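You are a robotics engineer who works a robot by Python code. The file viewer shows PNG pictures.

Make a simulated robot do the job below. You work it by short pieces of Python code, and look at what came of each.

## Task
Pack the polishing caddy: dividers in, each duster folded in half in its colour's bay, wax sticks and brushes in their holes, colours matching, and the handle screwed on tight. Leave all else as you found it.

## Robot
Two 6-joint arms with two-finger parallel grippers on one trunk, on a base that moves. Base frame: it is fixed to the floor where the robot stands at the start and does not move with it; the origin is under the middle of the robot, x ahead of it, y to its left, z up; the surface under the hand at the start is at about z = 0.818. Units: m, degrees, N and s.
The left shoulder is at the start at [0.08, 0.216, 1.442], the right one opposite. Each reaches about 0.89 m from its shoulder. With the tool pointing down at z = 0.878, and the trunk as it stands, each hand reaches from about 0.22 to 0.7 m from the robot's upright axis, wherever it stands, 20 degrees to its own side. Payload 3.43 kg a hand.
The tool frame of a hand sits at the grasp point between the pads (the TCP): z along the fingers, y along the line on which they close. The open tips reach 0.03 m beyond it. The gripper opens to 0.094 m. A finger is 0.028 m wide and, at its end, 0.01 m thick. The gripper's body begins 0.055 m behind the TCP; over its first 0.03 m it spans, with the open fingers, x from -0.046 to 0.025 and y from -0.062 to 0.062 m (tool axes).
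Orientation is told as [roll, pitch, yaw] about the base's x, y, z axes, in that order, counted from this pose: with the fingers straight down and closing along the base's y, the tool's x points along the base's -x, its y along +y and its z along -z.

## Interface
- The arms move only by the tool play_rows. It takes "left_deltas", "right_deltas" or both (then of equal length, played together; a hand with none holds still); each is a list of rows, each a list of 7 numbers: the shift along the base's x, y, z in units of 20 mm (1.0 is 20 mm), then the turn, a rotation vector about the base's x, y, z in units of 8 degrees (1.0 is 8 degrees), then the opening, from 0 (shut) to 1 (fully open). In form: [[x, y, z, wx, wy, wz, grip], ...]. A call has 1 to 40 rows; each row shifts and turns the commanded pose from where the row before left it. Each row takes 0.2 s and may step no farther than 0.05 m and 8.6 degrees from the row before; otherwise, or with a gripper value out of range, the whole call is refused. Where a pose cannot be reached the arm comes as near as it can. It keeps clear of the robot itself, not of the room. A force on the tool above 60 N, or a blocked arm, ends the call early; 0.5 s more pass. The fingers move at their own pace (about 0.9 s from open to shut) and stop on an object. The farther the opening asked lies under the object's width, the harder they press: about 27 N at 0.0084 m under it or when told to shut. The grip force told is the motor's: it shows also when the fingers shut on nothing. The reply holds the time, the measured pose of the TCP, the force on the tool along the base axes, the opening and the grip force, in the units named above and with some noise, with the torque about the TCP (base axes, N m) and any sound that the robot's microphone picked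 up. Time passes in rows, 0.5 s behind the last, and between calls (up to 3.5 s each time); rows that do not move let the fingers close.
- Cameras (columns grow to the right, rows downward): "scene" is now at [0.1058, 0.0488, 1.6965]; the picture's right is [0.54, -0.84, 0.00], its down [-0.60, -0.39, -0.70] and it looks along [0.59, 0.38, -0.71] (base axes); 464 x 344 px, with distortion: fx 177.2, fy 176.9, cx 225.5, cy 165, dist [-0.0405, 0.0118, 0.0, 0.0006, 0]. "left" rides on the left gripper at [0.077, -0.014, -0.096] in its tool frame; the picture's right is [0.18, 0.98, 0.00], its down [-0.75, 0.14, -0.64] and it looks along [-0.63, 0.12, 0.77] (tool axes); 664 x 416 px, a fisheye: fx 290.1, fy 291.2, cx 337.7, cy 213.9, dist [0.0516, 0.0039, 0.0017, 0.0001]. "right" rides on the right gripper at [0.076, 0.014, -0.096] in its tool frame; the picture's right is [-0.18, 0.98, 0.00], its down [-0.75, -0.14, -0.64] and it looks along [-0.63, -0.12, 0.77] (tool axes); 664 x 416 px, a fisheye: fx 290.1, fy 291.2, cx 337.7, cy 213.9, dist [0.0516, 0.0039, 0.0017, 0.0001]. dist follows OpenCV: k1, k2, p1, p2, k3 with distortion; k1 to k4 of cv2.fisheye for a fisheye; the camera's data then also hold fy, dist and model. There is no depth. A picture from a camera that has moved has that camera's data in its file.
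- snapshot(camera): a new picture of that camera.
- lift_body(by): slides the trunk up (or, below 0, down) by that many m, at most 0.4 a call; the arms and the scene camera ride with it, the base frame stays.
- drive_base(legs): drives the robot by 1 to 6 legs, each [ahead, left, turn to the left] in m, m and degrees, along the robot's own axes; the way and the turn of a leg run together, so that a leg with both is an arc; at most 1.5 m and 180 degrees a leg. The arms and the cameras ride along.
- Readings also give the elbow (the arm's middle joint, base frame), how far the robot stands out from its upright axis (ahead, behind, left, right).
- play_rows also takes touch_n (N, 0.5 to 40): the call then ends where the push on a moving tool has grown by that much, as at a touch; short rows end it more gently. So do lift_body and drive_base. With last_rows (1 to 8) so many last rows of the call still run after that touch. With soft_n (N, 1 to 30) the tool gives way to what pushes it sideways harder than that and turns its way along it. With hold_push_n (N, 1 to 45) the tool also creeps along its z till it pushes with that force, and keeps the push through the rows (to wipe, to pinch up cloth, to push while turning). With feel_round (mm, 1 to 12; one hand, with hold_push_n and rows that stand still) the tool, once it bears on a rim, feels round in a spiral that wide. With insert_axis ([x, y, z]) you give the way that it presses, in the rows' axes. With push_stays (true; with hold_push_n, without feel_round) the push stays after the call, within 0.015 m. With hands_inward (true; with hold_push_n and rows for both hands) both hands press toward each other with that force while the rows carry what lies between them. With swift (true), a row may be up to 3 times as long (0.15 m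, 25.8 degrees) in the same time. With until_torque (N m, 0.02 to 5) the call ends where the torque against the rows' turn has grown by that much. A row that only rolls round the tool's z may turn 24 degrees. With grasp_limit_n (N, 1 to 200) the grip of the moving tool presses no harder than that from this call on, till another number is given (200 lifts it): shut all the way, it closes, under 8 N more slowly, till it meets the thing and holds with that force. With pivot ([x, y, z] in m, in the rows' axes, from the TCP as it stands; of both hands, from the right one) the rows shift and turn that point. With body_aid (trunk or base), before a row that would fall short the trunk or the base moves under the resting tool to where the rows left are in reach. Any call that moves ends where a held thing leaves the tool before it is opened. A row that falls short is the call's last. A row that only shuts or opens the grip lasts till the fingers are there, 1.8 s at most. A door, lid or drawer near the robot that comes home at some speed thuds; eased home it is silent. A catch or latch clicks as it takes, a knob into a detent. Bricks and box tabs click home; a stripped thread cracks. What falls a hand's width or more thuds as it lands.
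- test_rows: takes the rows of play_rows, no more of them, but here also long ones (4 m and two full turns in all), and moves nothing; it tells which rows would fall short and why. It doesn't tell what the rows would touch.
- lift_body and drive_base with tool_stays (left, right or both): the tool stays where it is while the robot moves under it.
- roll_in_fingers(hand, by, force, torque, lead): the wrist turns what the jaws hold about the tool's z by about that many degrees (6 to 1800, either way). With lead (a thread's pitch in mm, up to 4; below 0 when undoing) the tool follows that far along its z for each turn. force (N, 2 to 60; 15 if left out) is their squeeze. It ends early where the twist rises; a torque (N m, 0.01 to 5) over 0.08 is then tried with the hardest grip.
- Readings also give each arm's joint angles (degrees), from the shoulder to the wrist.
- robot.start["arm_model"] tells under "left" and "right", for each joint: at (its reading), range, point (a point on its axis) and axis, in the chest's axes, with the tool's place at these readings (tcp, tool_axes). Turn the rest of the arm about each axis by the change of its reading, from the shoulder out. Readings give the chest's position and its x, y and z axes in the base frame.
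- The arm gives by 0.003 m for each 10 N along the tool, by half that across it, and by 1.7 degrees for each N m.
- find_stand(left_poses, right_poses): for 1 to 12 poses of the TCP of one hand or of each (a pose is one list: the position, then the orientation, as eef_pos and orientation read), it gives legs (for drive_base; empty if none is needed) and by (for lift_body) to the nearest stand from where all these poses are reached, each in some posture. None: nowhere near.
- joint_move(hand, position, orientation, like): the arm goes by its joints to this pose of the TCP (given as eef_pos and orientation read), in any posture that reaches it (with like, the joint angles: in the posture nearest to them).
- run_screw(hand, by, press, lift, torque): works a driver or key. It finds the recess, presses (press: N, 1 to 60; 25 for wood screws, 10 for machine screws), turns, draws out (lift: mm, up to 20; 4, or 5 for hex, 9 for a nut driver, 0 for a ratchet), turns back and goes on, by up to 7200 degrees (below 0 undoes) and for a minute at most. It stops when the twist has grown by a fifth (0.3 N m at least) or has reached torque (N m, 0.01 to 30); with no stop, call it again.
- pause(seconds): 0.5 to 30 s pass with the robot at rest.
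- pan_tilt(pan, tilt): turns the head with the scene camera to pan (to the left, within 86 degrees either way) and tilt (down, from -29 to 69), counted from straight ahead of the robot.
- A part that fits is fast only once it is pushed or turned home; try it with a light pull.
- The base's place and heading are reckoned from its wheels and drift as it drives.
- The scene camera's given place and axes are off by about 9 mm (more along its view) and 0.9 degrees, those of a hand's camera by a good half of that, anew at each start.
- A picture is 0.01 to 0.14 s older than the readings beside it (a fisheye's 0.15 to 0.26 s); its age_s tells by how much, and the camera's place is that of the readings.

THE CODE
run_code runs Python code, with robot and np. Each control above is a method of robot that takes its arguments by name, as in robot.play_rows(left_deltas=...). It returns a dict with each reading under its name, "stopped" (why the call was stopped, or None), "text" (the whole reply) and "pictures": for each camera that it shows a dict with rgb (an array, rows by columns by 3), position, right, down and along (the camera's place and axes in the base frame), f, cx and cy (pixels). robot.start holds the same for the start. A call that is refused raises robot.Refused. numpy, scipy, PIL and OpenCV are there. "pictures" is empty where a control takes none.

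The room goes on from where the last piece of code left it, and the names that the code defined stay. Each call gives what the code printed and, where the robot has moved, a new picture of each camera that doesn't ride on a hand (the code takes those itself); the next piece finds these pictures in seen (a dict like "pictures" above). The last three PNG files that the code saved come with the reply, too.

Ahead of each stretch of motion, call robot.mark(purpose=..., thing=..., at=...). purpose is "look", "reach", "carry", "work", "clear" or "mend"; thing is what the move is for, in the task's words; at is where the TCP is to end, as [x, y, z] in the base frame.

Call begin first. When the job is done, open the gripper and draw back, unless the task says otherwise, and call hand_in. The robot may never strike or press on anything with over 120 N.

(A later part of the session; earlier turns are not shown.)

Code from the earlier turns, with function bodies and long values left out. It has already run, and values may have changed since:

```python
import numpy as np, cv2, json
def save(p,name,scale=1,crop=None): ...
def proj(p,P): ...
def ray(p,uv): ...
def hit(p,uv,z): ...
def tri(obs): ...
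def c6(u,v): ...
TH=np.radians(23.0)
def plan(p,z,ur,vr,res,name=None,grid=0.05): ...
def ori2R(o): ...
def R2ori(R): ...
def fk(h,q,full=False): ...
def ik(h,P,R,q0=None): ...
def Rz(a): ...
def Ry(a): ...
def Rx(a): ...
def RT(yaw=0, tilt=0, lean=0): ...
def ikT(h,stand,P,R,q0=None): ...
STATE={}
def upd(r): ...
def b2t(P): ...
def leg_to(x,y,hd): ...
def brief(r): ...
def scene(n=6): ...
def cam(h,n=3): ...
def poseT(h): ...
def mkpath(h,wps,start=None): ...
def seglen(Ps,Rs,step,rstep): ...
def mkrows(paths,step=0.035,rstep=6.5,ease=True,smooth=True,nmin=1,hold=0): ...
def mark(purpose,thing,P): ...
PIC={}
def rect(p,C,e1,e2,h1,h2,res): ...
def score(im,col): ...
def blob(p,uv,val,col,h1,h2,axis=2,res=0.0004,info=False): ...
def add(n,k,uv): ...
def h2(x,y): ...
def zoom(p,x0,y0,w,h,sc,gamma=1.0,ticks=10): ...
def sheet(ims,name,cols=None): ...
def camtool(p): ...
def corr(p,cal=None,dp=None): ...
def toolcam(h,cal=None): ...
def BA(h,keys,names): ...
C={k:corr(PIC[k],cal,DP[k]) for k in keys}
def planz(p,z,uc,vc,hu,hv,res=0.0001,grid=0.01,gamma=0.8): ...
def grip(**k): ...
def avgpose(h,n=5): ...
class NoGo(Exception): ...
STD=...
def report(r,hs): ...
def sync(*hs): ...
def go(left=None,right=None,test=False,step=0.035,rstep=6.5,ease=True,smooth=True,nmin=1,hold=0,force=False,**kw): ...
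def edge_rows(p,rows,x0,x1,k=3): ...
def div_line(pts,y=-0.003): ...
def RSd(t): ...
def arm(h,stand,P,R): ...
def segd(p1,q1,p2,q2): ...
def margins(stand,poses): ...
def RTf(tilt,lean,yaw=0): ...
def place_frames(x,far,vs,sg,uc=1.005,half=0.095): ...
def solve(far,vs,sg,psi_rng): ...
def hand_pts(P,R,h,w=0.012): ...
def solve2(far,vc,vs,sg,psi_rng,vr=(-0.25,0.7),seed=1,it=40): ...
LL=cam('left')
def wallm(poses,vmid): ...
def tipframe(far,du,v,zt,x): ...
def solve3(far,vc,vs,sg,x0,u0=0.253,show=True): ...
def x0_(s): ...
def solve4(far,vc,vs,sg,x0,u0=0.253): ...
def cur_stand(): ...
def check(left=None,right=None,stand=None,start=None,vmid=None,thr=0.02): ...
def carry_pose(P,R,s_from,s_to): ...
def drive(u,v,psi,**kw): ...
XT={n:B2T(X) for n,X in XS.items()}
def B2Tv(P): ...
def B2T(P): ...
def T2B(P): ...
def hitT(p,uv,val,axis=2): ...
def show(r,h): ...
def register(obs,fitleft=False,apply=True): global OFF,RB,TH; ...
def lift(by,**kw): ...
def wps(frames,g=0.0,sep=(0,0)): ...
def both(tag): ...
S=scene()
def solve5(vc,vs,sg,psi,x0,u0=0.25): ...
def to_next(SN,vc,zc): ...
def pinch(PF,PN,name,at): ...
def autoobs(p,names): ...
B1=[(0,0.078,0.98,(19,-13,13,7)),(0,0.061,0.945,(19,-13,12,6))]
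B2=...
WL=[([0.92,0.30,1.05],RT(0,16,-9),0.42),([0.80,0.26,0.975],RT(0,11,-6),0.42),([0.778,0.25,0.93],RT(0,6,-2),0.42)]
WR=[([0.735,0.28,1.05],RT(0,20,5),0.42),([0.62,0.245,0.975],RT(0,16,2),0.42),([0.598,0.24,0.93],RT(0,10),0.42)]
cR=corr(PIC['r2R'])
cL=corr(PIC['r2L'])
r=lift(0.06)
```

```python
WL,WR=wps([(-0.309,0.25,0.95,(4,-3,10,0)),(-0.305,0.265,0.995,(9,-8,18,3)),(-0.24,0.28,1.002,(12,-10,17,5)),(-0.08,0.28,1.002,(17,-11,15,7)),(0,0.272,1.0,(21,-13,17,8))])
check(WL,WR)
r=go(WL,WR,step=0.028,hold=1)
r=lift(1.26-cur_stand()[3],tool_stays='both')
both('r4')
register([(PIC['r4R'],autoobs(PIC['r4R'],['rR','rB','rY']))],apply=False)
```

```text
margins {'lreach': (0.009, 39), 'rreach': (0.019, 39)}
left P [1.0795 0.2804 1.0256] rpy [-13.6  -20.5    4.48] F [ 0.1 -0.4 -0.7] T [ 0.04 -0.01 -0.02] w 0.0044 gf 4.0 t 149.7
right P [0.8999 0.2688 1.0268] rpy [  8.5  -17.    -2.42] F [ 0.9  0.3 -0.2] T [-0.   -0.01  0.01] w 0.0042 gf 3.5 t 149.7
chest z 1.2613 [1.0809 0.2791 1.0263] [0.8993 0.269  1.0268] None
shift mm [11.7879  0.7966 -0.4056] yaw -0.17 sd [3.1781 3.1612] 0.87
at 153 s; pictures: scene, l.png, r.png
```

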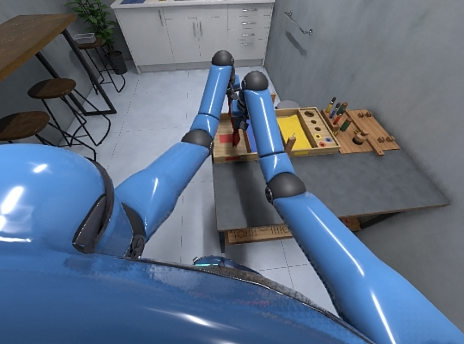

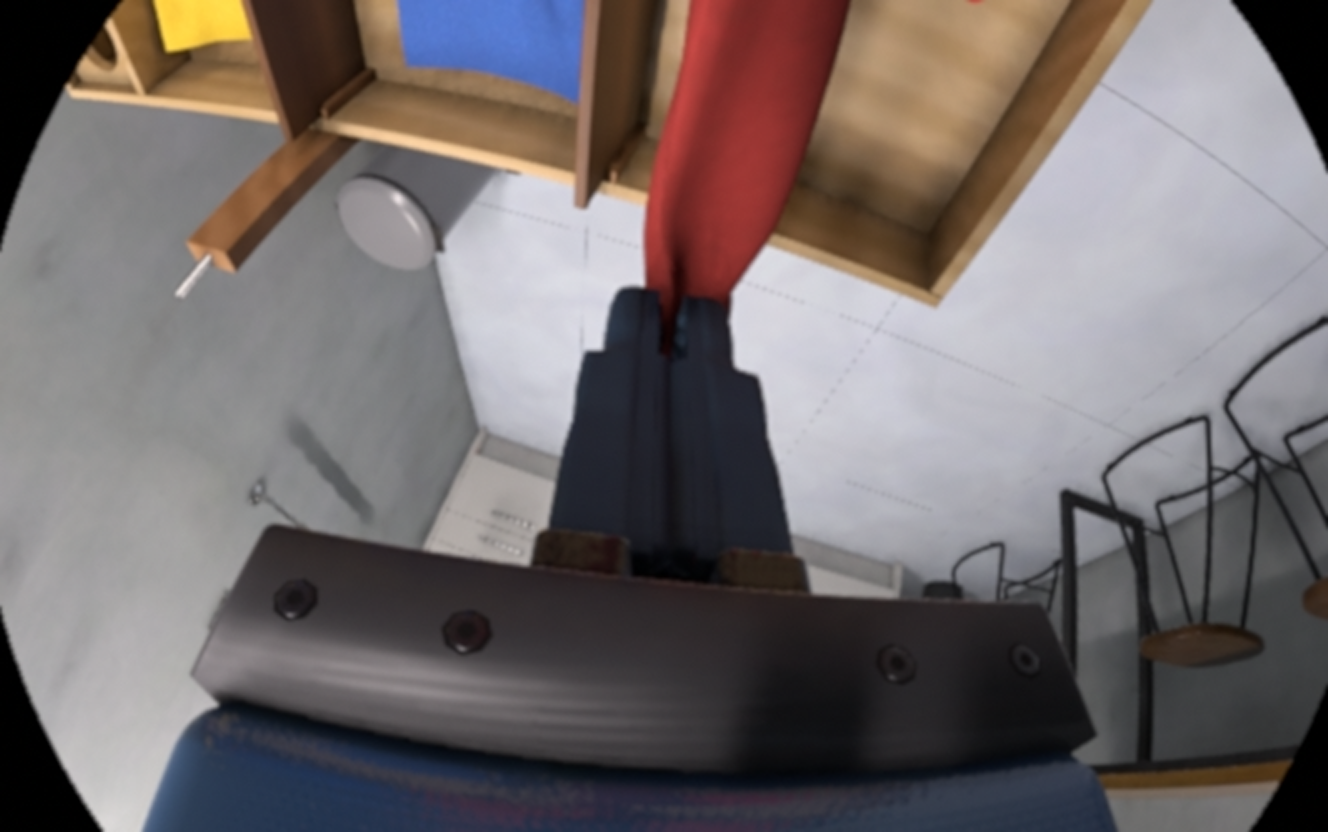

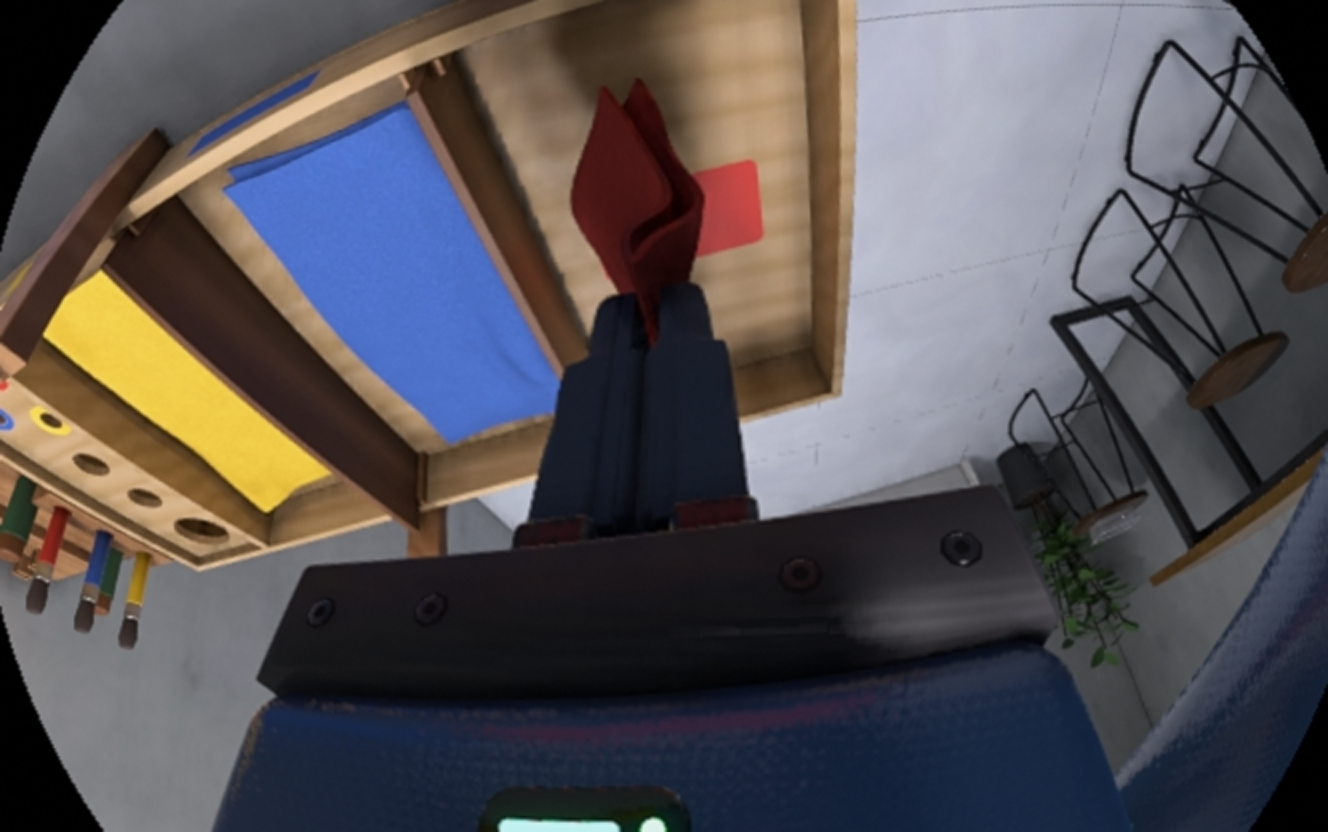

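```python
cR=corr(PIC['r4R']);print({n:(hitT(cR,uv,XT[n][2])[0]-XT[n]).round(4) for n,uv in autoobs(PIC['r4R'],['rY','h1','h2']).items()},hitT(cR,h2(840,395),0.872))
sh=0.166
B1r=[(d,v+sh,z,a) for d,v,z,a in B1];B2r=[(d,v+sh-(0.002 if i>1 else 0),z,a) for i,(d,v,z,a) in enumerate(B2)]
WL,WR=wps(B1r+B2r);check(WL,WR,vmid=0.29)
WL,WR=wps(B1r);r=go(WL,WR,step=0.015)
mark('work','red duster',[1.083,0.335,0.886])
WL,WR=wps(B2r);r=go(WL,WR,step=0.015,hold=1)
both('r6')
```

```text
{'rY': array([ 0.0027, -0.0056,  0.    ]), 'h1': array([ 0.0028, -0.0019,  0.    ]), 'h2': array([ 0.0033, -0.0014,  0.    ])} [[1.1601 0.3832 0.872 ]]
   margins {'lreach': (0.012, 39), 'bay': (0.012, 39)}
left P [1.079  0.2326 0.9696] rpy [-14.1  -18.6    4.28] F [ 0.3 -0.2 -0.6] T [ 0.01 -0.01 -0.02] w 0.0044 gf 4.2 t 155.8
right P [0.9028 0.2246 0.973 ] rpy [  6.2  -11.7   -1.32] F [-1.1 -0.1  0.9] T [-0.05 -0.01 -0.01] w 0.0042 gf 3.3 t 155.8
left P [1.08   0.3366 0.8858] rpy [  4.9  -17.    -1.42] F [-0.9 -0.9 -0.7] T [-0.01  0.    0.  ] w 0.0041 gf 3.7 t 158.7
right P [0.9013 0.3273 0.885 ] rpy [ 24.5  -13.6   -6.42] F [-0.4 -0.1 -0.3] T [-0.01  0.01 -0.01] w 0.0043 gf 3.1 t 158.7
at 159 s; pictures: scene, l.png, r.png
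```

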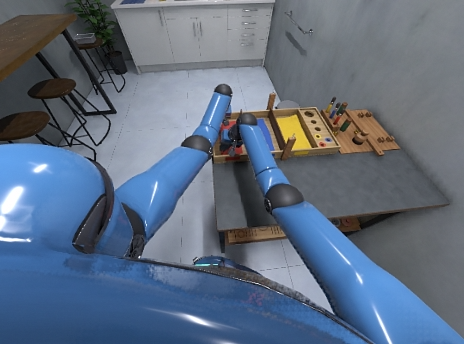

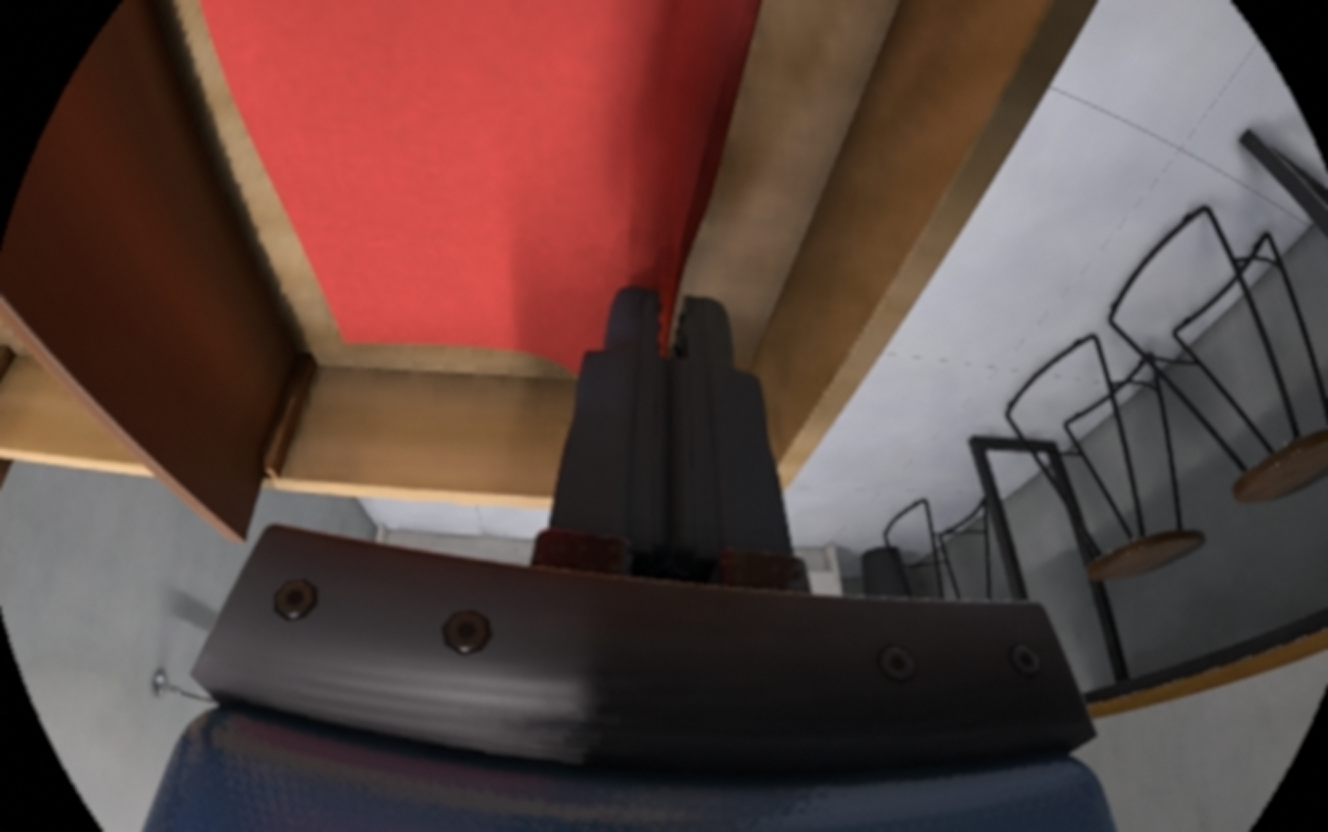

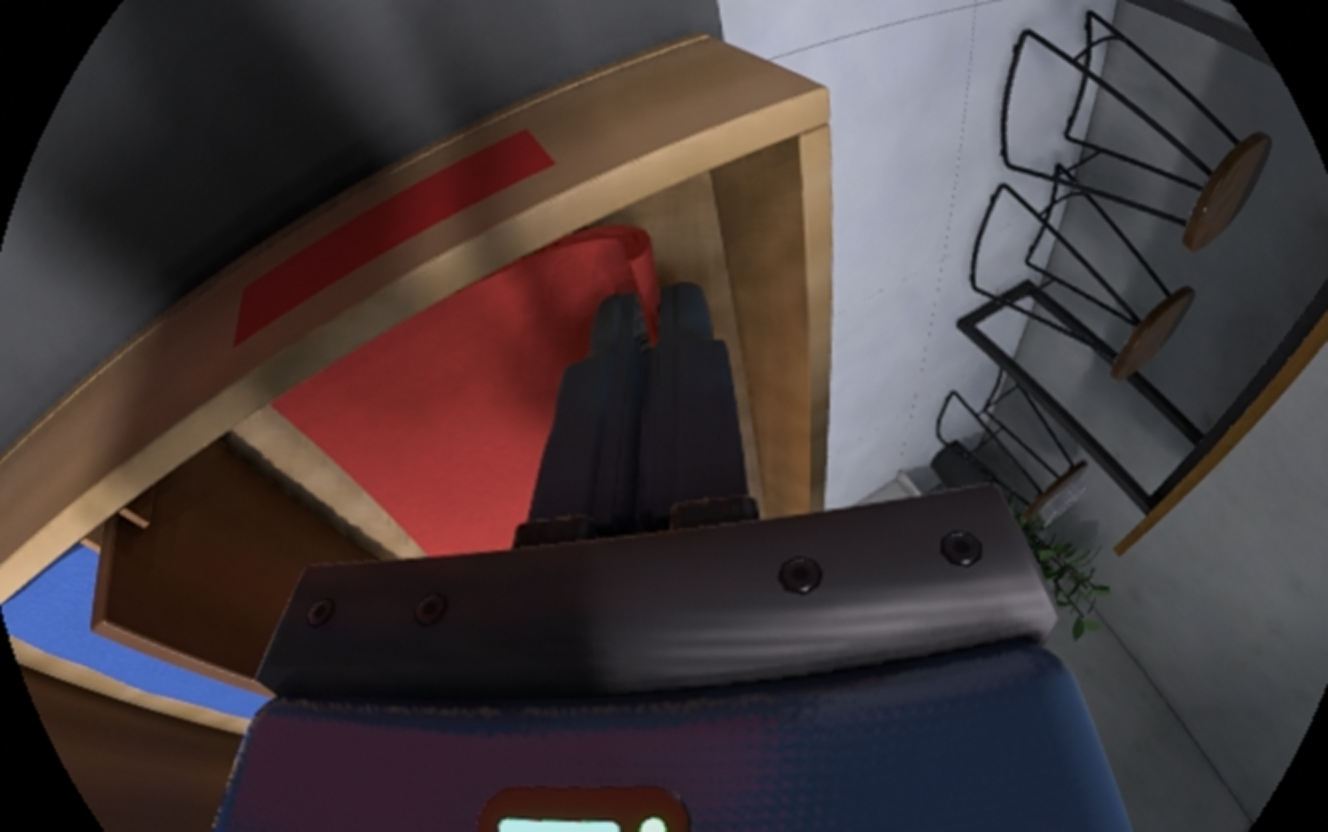

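```python
mark('clear','red duster',[1.05,0.33,1.0])
r=grip(left=0.24,right=0.24)
WL,WR=wps([(-0.002,0.335,0.892,(17,3,15,21),0.35),(-0.02,0.325,0.975,(18,-8,16,13),0.5)]);check(WL,WR,vmid=0.29)
r=go(WL,WR,step=0.03,hold=1)
both('r7')
sheet([plan(corr(PIC['r7R']),0.83,(0.84,1.18),(0.18,0.41),0.0005),plan(corr(PIC['r7L']),0.83,(0.84,1.18),(0.18,0.41),0.0005)],'z1.png')
for k,uvs in(('p4L',[(423,290),(480,257),(543,310),(500,351)]),('r4L',[(335,205),(372,174),(440,240),(405,270)]),('b4L',[(394,232),(430,198)])):
    print(k,[hitT(corr(PIC[k]),h2(*uv),0.3)[0][:2].round(3) for uv in uvs])
X,e=tri([(corr(PIC['r4L']),h2(387,221)),(corr(PIC['b7L']),h2(357,283)),(corr(PIC['b4L']),h2(447,246))]);print(B2T(X),e)
```

```text
margins {'lreach': (0.013, 0), 'arms': (0.016, 37), 'bay': (0.012, 0)}
left P [1.0596 0.3302 1.0018] rpy [ -8.4  -18.     2.58] F [-1.1  0.  -0.2] T [-0.02  0.03  0.  ] w 0.0475 gf 0.1 t 161.1
right P [0.8795 0.3195 1.0006] rpy [ 13.1  -15.6   -3.72] F [-0.  -0.1  0.7] T [-0.01  0.03  0.  ] w 0.0474 gf 0.0 t 161.1
p4L [array([ 1.876, -0.592]), array([ 1.743, -0.444]), array([ 1.847, -0.312]), array([ 2.016, -0.418])]
r4L [array([ 1.874, -0.616]), array([ 1.75 , -0.473]), array([ 1.896, -0.326]), array([ 2.039, -0.452])]
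b4L [array([ 1.887, -0.611]), array([ 1.755, -0.49 ])]
[ 1.8773 -0.4791  0.3021] [array([-2.8, -1.1]), array([5.7, 2. ]), array([-2.6, -1.4])]
at 161 s; pictures: scene, l.png, r.png, z1.png
```

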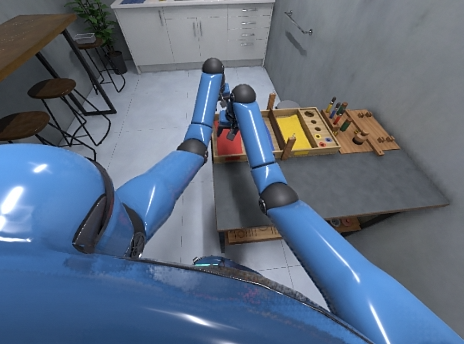

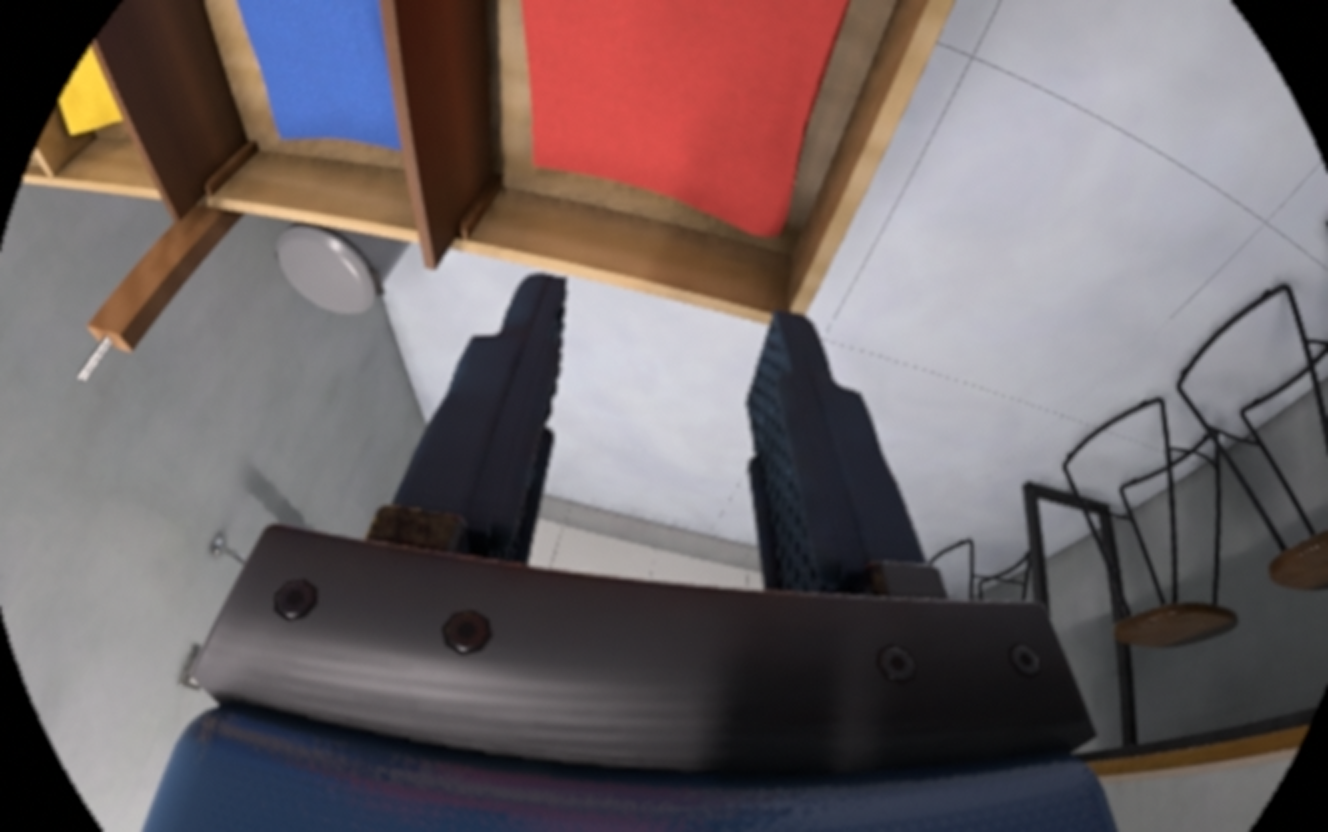

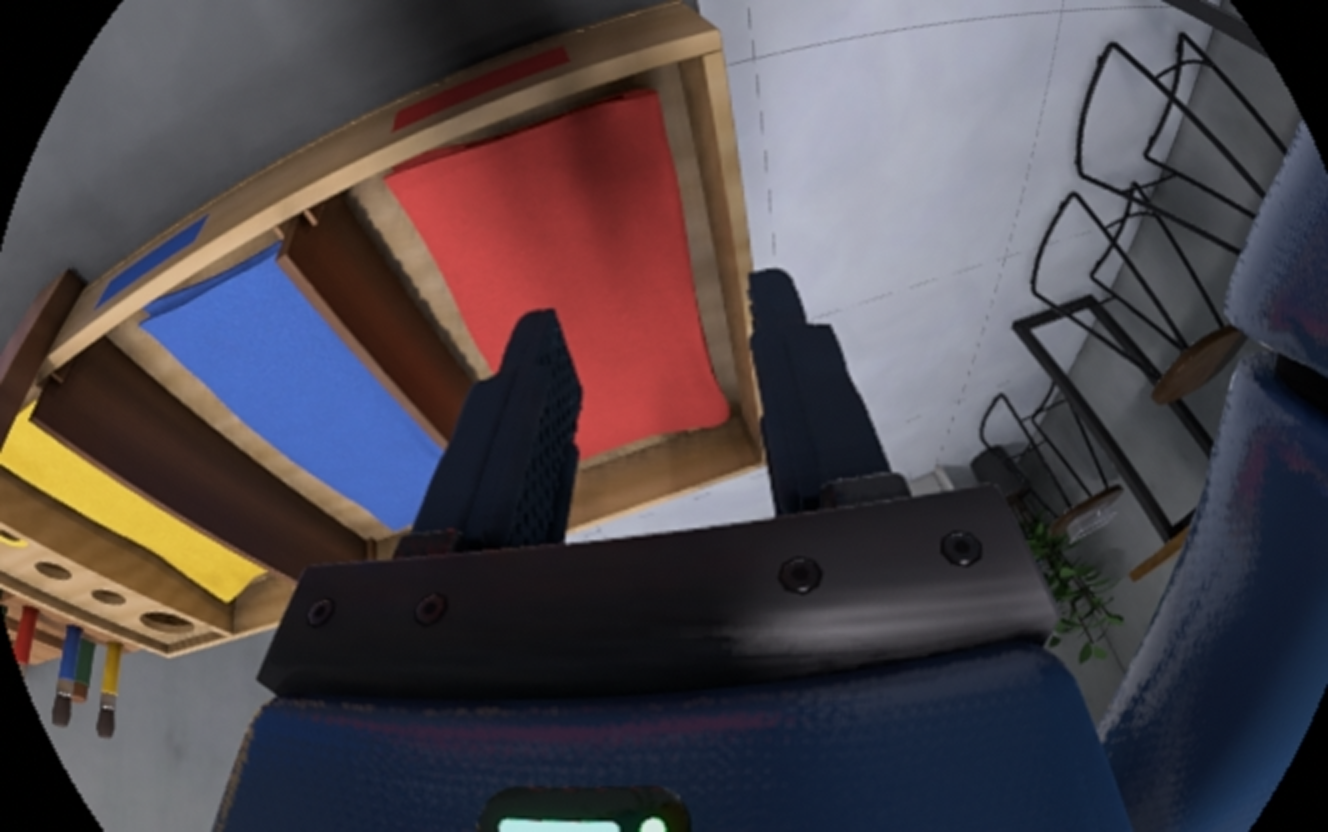

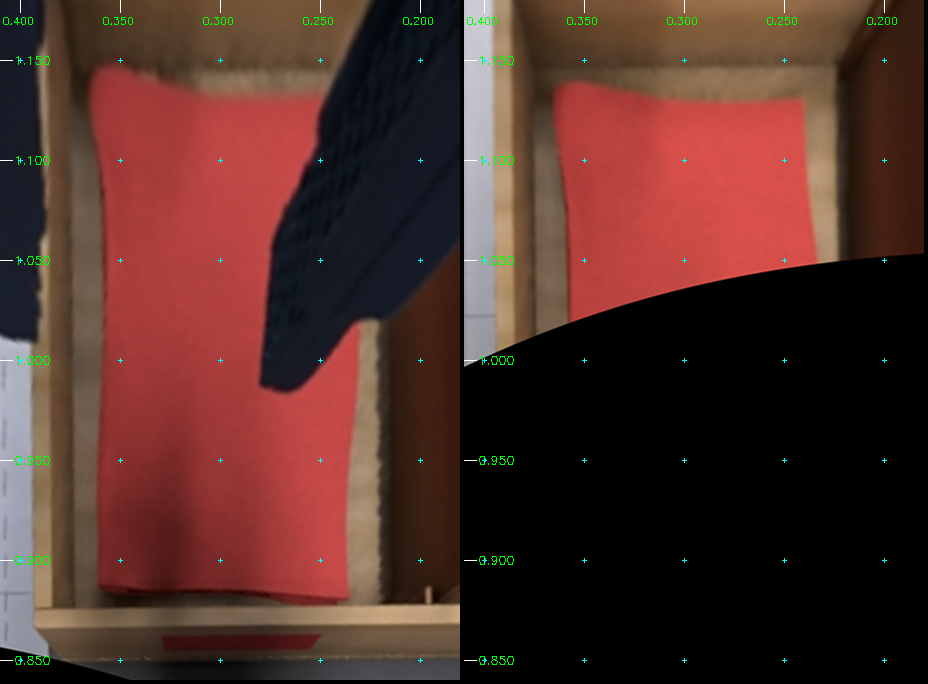

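```python
print('table far edge',hitT(C['k'],h2(633,405),0.818),hitT(corr(PIC['p4L']),[h2(50,122),h2(200,140)],0.818))
print('left things',hitT(corr(PIC['r2R']),[h2(1258,182),h2(1247,250)],0.0),B2Tv(hit(LL,[h2(1060,450),h2(1210,430)],0.0)))
def RF(tilt=0,lean=0,yaw=0): return Rz(180)@RT(yaw,tilt,lean)
SF=(1.53,-0.08,-180,1.455)
for n,h,P,t in[('wax2','left',[1.138,-0.381,0.912],0),('wax2up','left',[1.10,-0.29,1.05],12),('wax1','left',[1.01,-0.339,0.97],0),('h2','left',[1.05,-0.175,0.97],0),('ybrush','left',[1.132,-0.289,1.0],10),('rR','left',[0.886,-0.154,0.915],10),('big','left',[0.919,-0.379,0.905],0),('h3','left',[1.118,-0.175,0.97],0),('handle','left',[0.99,-0.444,0.86],0),('handle2','left',[1.007,0.044,1.04],0),('far stud','left',[1.168,0.045,1.035],0),('survey','left',[1.13,-0.33,1.07],15),('rest','right',[1.14,0.2,1.08],16)]:
    a=arm(h,SF,P,RF(t));print(n,round(a['D'],3),round(a['j6'],1),round(a['j4']),round(a['az']))
def base_clear(u,v,psi):
    cs=[np.array([u+0.22*np.cos(np.radians(psi+a)),v+0.22*np.sin(np.radians(psi+a))]) for a in(60,-60,180)]
    pts=[(c,0.13) for c in cs]+[(np.array([u,v]),0.285)]
    d1=min(np.hypot(max(0.575-c[0],c[0]-1.165,0),max(c[1]-0.367,0))-r for c,r in pts)
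    d2=min(np.hypot(c[0]-1.87,c[1]+0.45)-0.18-r for c,r in pts)
    return d1,d2
def twist(a,b):
    th=np.radians(b[2]-a[2]);d=Rz(-a[2]-np.degrees(th)/2)[:2,:2]@(np.array(b[:2])-a[:2])
    if abs(th)>1e-4: d*=(th/2)/np.sin(th/2)
    return [float(d[0]),float(d[1]),float(np.degrees(th))]
def route(ws):
    x,y,hd=STATE['robot x, y, heading'];p=B2T([x,y,0]);a=(p[0],p[1],hd-np.degrees(TH));legs=[]
    for b in ws:
        l=twist(a,b);legs.append(l);q=np.array(a,float);cl=[]
        for i in range(50):
            q[:2]+=Rz(q[2]+l[2]/100)[:2,:2]@np.array(l[:2])/50;q[2]+=l[2]/50;cl.append(base_clear(*q))
        cl=np.array(cl);print(np.round(l,3),q.round(3),'clear',cl.min(0).round(3),cl[:,0].argmin(),cl[[5,10,25],0].round(3));a=b
    return legs
legs=route([(0.62,0.90,-80),(1.46,0.72,-145),(1.53,-0.08,-180)])
```

```text
table far edge [[ 1.1863 -0.5941  0.818 ]] [[ 1.1802 -0.6181  0.818 ]
 [ 1.1866 -0.406   0.818 ]]
left things [[1.1157 1.6483 0.    ]
 [1.3311 1.7283 0.    ]] [[ 0.1062  1.7507  0.    ]
 [-0.3467  2.0577  0.    ]]
wax2 0.468 101.3 106 15
wax2up 0.369 114.4 127 -1
wax1 0.524 107.6 93 6
h2 0.503 109.0 98 -17
ybrush 0.38 106.9 125 -1
rR 0.643 76.5 52 -15
big 0.639 86.3 54 9
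h3 0.451 111.4 110 -20
handle 0.621 84.2 62 18
handle2 0.597 107.5 71 -37
far stud 0.492 118.5 101 -50
survey 0.328 115.4 136 7
rest 0.317 116.7 138 -14
[ -0.204   0.628 -53.577] [  0.62   0.9  -80.  ] clear [0.034 1.337] 4 [0.034 0.04  0.095]
[ -0.164   0.892 -65.   ] [   1.46    0.72 -145.  ] clear [0.175 0.718] 49 [0.279 0.294 0.257]
[  0.177   0.796 -35.   ] [   1.53   -0.08 -180.  ] clear [0.08  0.037] 49 [0.135 0.112 0.108]
at 161 s; pictures: none, as the robot has not moved
```

```python
X,e=tri([(corr(PIC['r4L']),h2(387,221)),(corr(PIC['r7L']),h2(326,269)),(corr(PIC['p4L']),h2(481,303)),(corr(PIC['p5L']),h2(446,349)),(S,(253.5,123.2))]);print(B2T(X),e)
print('pedal',hitT(corr(PIC['p4L']),[h2(603,240),h2(583,238)],0.02),'hinge',hitT(corr(PIC['p4L']),[h2(543,322)],B2T(X)[2]))
z=B2T(X)[2]
print([hitT(corr(PIC['p4L']),h2(*uv),z)[0][:2].round(3) for uv in[(423,290),(480,257),(537,310),(500,351)]])
sheet([plan(corr(PIC['p4L']),z,(1.4,2.2),(-0.7,-0.1),0.001),plan(corr(PIC['p4L']),0.0,(1.4,2.2),(-0.7,-0.1),0.001)],'z1.png')
```

```text
[ 1.8222 -0.4219  0.3491] [array([-0.7, -0.7]), array([-0.7,  0. ]), array([1.1, 1.1]), array([1.9, 1.2]), array([0.7, 0.4])]
pedal [[ 1.8615 -0.2643  0.02  ]
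 [ 1.8702 -0.3134  0.02  ]] hinge [[ 1.8267 -0.2946  0.3491]]
[array([ 1.821, -0.557]), array([ 1.696, -0.419]), array([ 1.797, -0.307]), array([ 1.952, -0.393])]
at 161 s; pictures: z1.png
```

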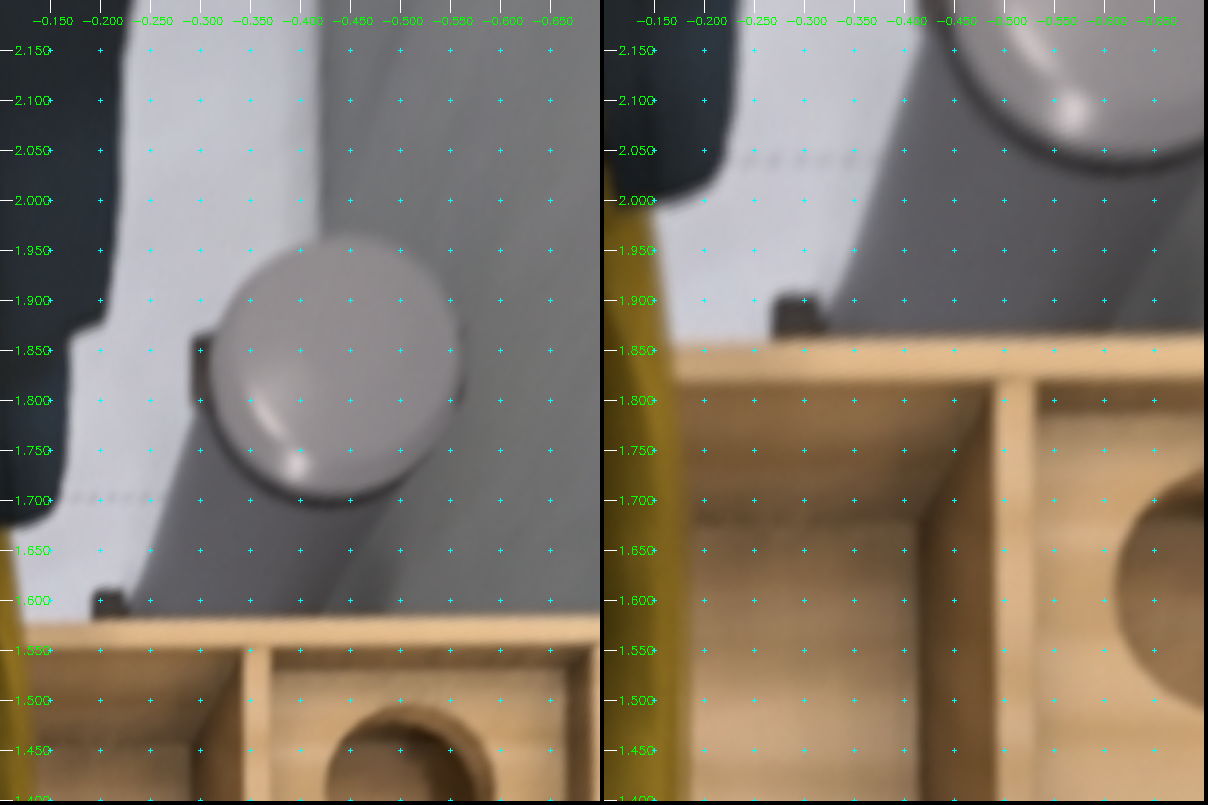

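```python
def base_clear(u,v,psi):
    cs=[np.array([u+0.22*np.cos(np.radians(psi+a)),v+0.22*np.sin(np.radians(psi+a))]) for a in(60,-60,180)]
    pts=[(c,0.13) for c in cs]+[(np.array([u,v]),0.285)]
    d1=min(np.hypot(max(0.575-c[0],c[0]-1.165,0),max(c[1]-0.367,0))-r for c,r in pts)
    d2=min(min(np.hypot(c[0]-1.83,c[1]+0.435)-0.13,np.hypot(c[0]-1.82,c[1]+0.265))-r for c,r in pts)
    return d1,d2
SF=(1.51,-0.04,-165,1.455)
WS=[(0.62,0.90,-80),(1.45,0.73,-138),SF[:3]]
legs=route(WS)
mark('reach','wax stick',[1.01,-0.339,0.912])
r=lift(1.455-cur_stand()[3]);s1=cur_stand()
tl=carry_pose([1.125,-0.31,1.06],RF(14),SF,s1);tr_=carry_pose([1.05,0.20,1.07],RF(18),SF,s1);print(tl[0],tr_[0])
WL=[(tl[0],tl[1],0.6)];WR=[(tr_[0],tr_[1],0.6)]
check(WL,WR);go(WL,WR,test=True)
```

```text
[ -0.204   0.628 -53.577] [  0.62   0.9  -80.  ] clear [0.034 1.345] 4 [0.034 0.04  0.095]
[ -0.114   0.877 -58.   ] [   1.45    0.73 -138.  ] clear [0.177 0.715] 49 [0.274 0.285 0.256]
[  0.318   0.712 -27.   ] [   1.51   -0.04 -165.  ] clear [0.055 0.093] 29 [0.129 0.099 0.064]
chest z 1.4542 [1.0607 0.3283 1.194 ] [0.8789 0.3193 1.1934] None
[0.7199 0.3282 1.0592] [ 0.4388 -0.1039  1.0692]
   margins {'lj6': (-0.01, 28), 'rj6': (-0.034, 21), 'rj4': (0.014, 35), 'arms': (0.015, 0)}
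19 rows: left hand would fall short: row 13 (row 13: joint 5 at its end (1 is at the shoulder); short by 0.01 m and 1.0 degrees; another posture of the arm reaches the last pose; with body_aid the robot looks for a place from which the rows are in reach)
right hand would fall short: row 6, 7, 8, 9, 10, 11, 12, 14 (row 6: joint 5 at its end (1 is at the shoulder); short by 0.024 m and 2.0 degrees; another posture of the arm reaches the last pose; with body_aid the robot looks for a place from which the rows are in reach)
at 164 s; pictures: scene
```

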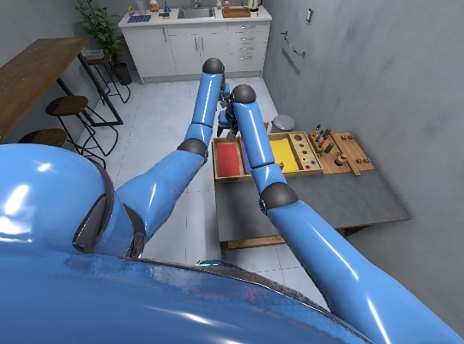

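```python
tl=carry_pose([1.115,-0.31,1.06],RF(16),SF,s1);tr_=carry_pose([1.0,0.20,1.07],RF(20),SF,s1);print(tl[0],tr_[0])
WL=[([0.87,0.36,1.10],Rz(-20)@RT(0,19),0.6),(tl[0],tl[1],0.6)];WR=[([0.72,0.05,1.11],Rz(-20)@RT(0,22),0.6),(tr_[0],tr_[1],0.6)]
check(WL,WR)
r=go(WL,WR,step=0.042)
r=upd(robot.drive_base(legs=route(WS)));sync();brief(r);print([(k,r[k]) for k in r if k not in STD])
r=upd(robot.pan_tilt(pan=-5,tilt=58))
```

```text
[0.7274 0.3216 1.0592] [ 0.4762 -0.1369  1.0692]
   margins {'lj6': (0.006, 39), 'rj6': (0.016, 30), 'arms': (0.015, 0)}
left P [0.7266 0.3225 1.0592] rpy [  0.2  -15.7  -41.62] F [-0.4  0.1 -0.6] T [ 0.01 -0.    0.03] w 0.0562 gf 0.1 t 168.0
right P [ 0.477  -0.1362  1.0702] rpy [ -0.1  -20.1  -41.52] F [ 0.7 -0.5 -0.4] T [-0.01  0.01  0.01] w 0.0561 gf 0.0 t 168.0
[ -0.204   0.628 -53.577] [  0.62   0.9  -80.  ] clear [0.034 1.345] 4 [0.034 0.04  0.095]
[ -0.114   0.877 -58.   ] [   1.45    0.73 -138.  ] clear [0.177 0.715] 49 [0.274 0.285 0.256]
[  0.318   0.712 -27.   ] [   1.51   -0.04 -165.  ] clear [0.055 0.093] 29 [0.129 0.099 0.064]
stopped: stopped in leg 3: the robot was blocked (the scanner: something stands in the base's way); the commanded pose is now the measured one | t 185.7
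  left [ 1.163  -0.2485  1.0615] [0.2, -15.7, -153.8] F [-0.9, 0.5, 0.4] w 0.0562 q [-7.1, 1.3, 0.0, 126.6, 2.1, -112.2, -6.4]
  right [1.0148 0.2522 1.07  ] [0.3, -20.2, -153.8] F [0.0, -0.4, 0.2] w 0.0561 q [24.0, 0.8, 0.0, 128.2, 3.7, -109.1, -7.6]
  base [1.5387 0.045 ] -161.62302333440778 chest z 1.4548
[('stops so far', 1), ('stopped in leg 3', "the robot was blocked (the scanner: something stands in the base's way); the commanded pose is now the measured one")]
at 187 s; pictures: scene
```

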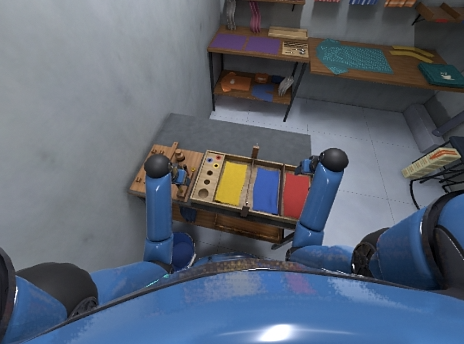

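```python
print(r['text'])
S4_=scene(8);sheet([zoom(S4_,110,130,230,170,5,0.75)],'z1.png');both('f1')
```

```text
clock: 187.0
left_eef_pos: [1.1672, 0.2228, 1.0616]
left_orientation: [0.2, -15.7, -153.8]
left_ft_force: [-0.3, 0.5, 0.7]
left_wrist_torque: [-0.02, 0.01, -0.03]
left_width: 0.0562
left_gripper_force: 0.1
left_joint angles: [-7.1, 1.3, 0.0, 126.6, 2.1, -112.2, -6.4]
left_elbow: [1.4439, 0.3988, 1.093]
right_eef_pos: [0.8385, 0.6285, 1.07]
right_orientation: [0.3, -20.2, -153.8]
right_ft_force: [-0.1, 0.3, -0.9]
right_wrist_torque: [-0.02, 0.0, 0.0]
right_width: 0.0561
right_gripper_force: 0.0
right_joint angles: [24.0, 0.8, 0.0, 128.2, 3.7, -109.1, -7.6]
right_elbow: [1.1609, 0.7377, 1.0934]
trunk travel left (down, up): [-0.786, 0.054]
robot x, y, heading: [1.4018, 0.6378, -139.1]
stands out: [0.481, 0.409, 0.35, 0.407]
chest position: [1.3996, 0.6384, 1.4548]
chest axes: [[-0.7566, -0.6539, -0.0002], [0.6539, -0.7566, 0.0], [-0.0001, -0.0001, 1.0]]
head pan, tilt: [-5.0, 57.9]
stops so far: 1
at 187 s; pictures: z1.png, l.png, r.png
```

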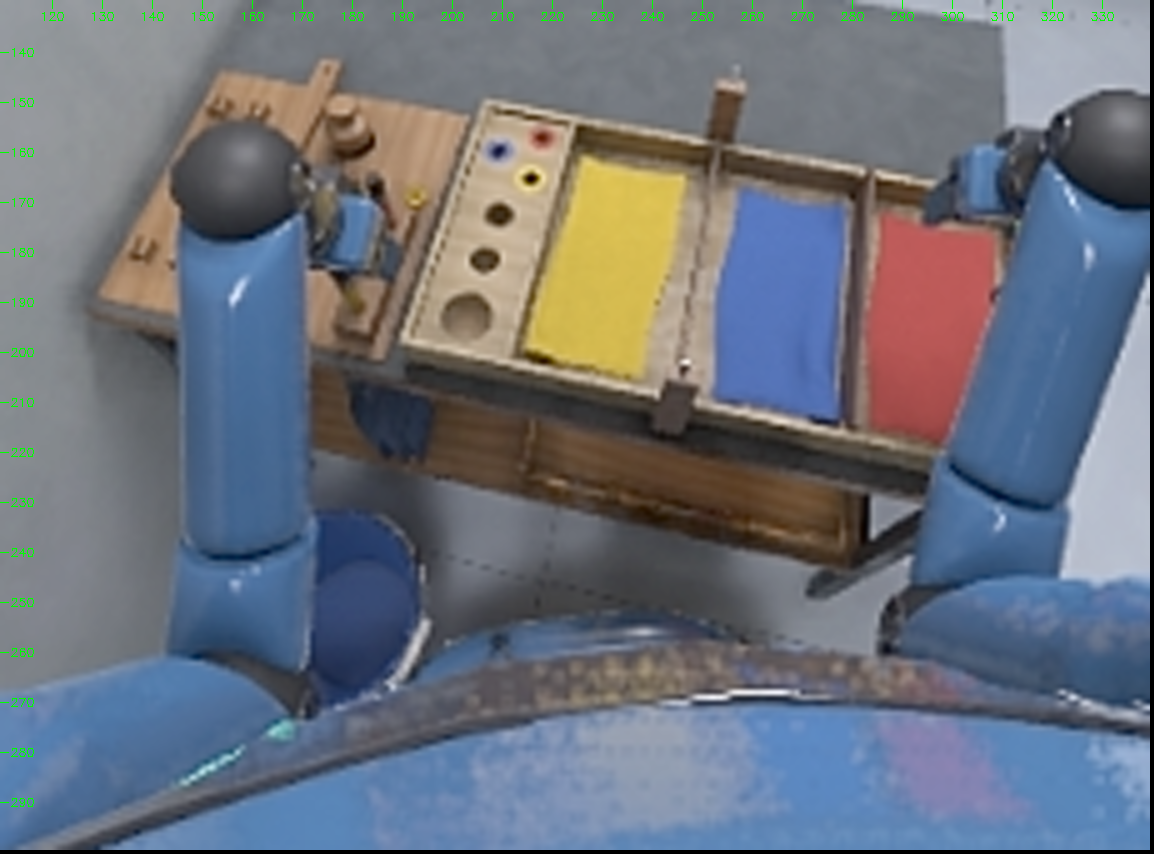

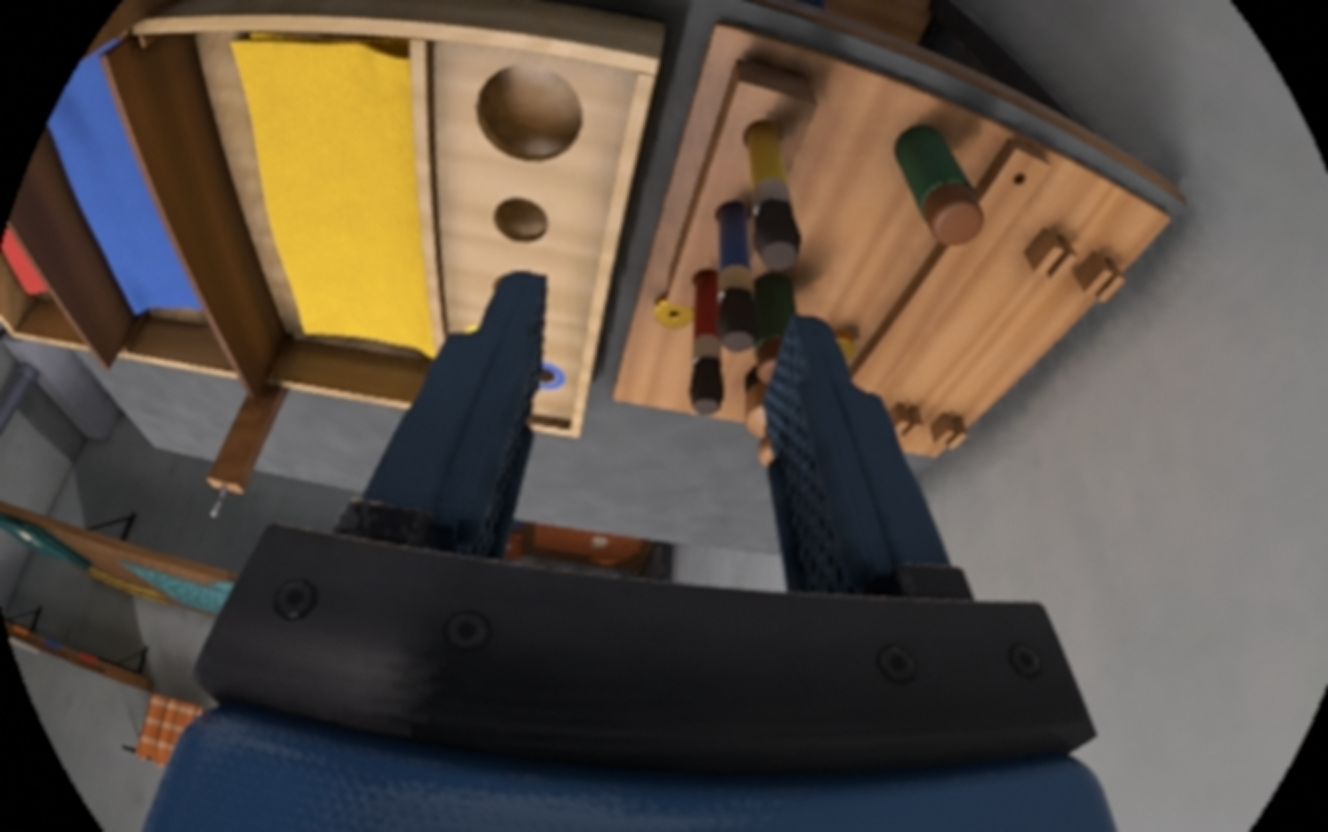

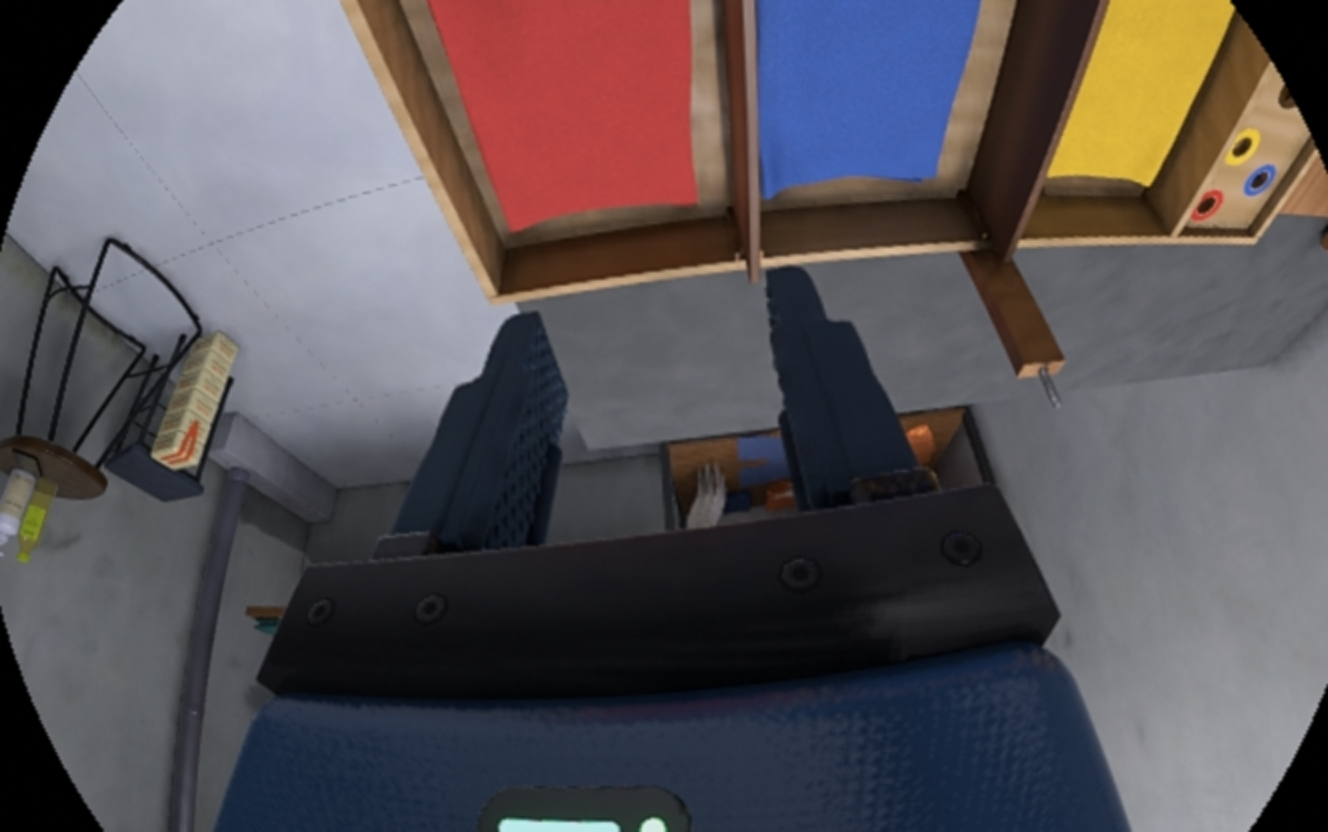

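```python
def seeded(p,seeds):
    c=corr(p);o={}
    for n,s in seeds.items():
        col={'R':'r','B':'b','Y':'y'}.get(n[1],'k');hh=(0.034,0.034) if n=='h3' else (0.022,0.022)
        o[n]=blob(c,h2(*s),XT[n][2],col,*hh)
    return o
XT['h3']=np.array([1.118,-0.175,0.8625]);XT['cNL']=np.array([0.8525,0.382,0.872])
oR=seeded(PIC['f1R'],dict(rR=(1207,206),rB=(1260,180),rY=(1243,147)));oR.update(stud=h2(1057,405),cNR=h2(1256,243),cNL=h2(492,304))
oL=seeded(PIC['f1L'],dict(h2=(521,219)));oL.update(nut1=h2(673,314),cNR=h2(580,437),stud=h2(214,513),wax2=h2(959,223))
register([(PIC['f1L'],oL),(PIC['f1R'],oR)])
print(cur_stand(),poseT('left')[0],poseT('right')[0])
print('bucket rim',[hitT(S4_,[[194,248],[181,232],[186,268]],z)[:,:2].round(3).tolist() for z in(0.2,0.28)],'base',hitT(S4_,[[196,260],[191,267]],0.12)[:,:2])
print(blob(corr(PIC['f1L']),h2(530,112),0.8625,'k',0.034,0.034,info=True)[:2])
```

```text
shift mm [ 0.676  -6.486   1.2835] yaw 0.12 sd [0.7121 0.6488] 0.13
{'h2': [1.7, -1.0], 'nut1': [2.2, -0.8], 'cNR': [1.6, -2.4], 'stud': [0.0, -0.6], 'wax2': [-0.9, -0.5]}
{'rR': [-0.6, -0.4], 'rB': [0.2, -0.3], 'rY': [-0.8, -0.6], 'stud': [-1.2, -1.0], 'cNR': [-0.3, -1.8], 'cNL': [-1.6, 0.8]}
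(np.float64(1.5363500583512342), np.float64(0.051800799813923194), np.float64(-161.7393484364037), np.float64(1.4547999999999999)) [ 1.1619 -0.2423  1.0616] [1.0147 0.2586 1.07  ]
bucket rim [[[1.32, -0.252], [1.231, -0.392], [1.464, -0.267]], [[1.326, -0.237], [1.242, -0.37], [1.462, -0.251]]] base [[ 1.3939 -0.2239]
 [ 1.4498 -0.2467]]
(array([ 1.1095, -0.1714,  0.8625]), np.float64(0.0016542400000000002))
at 187 s; pictures: none, as the robot has not moved
```

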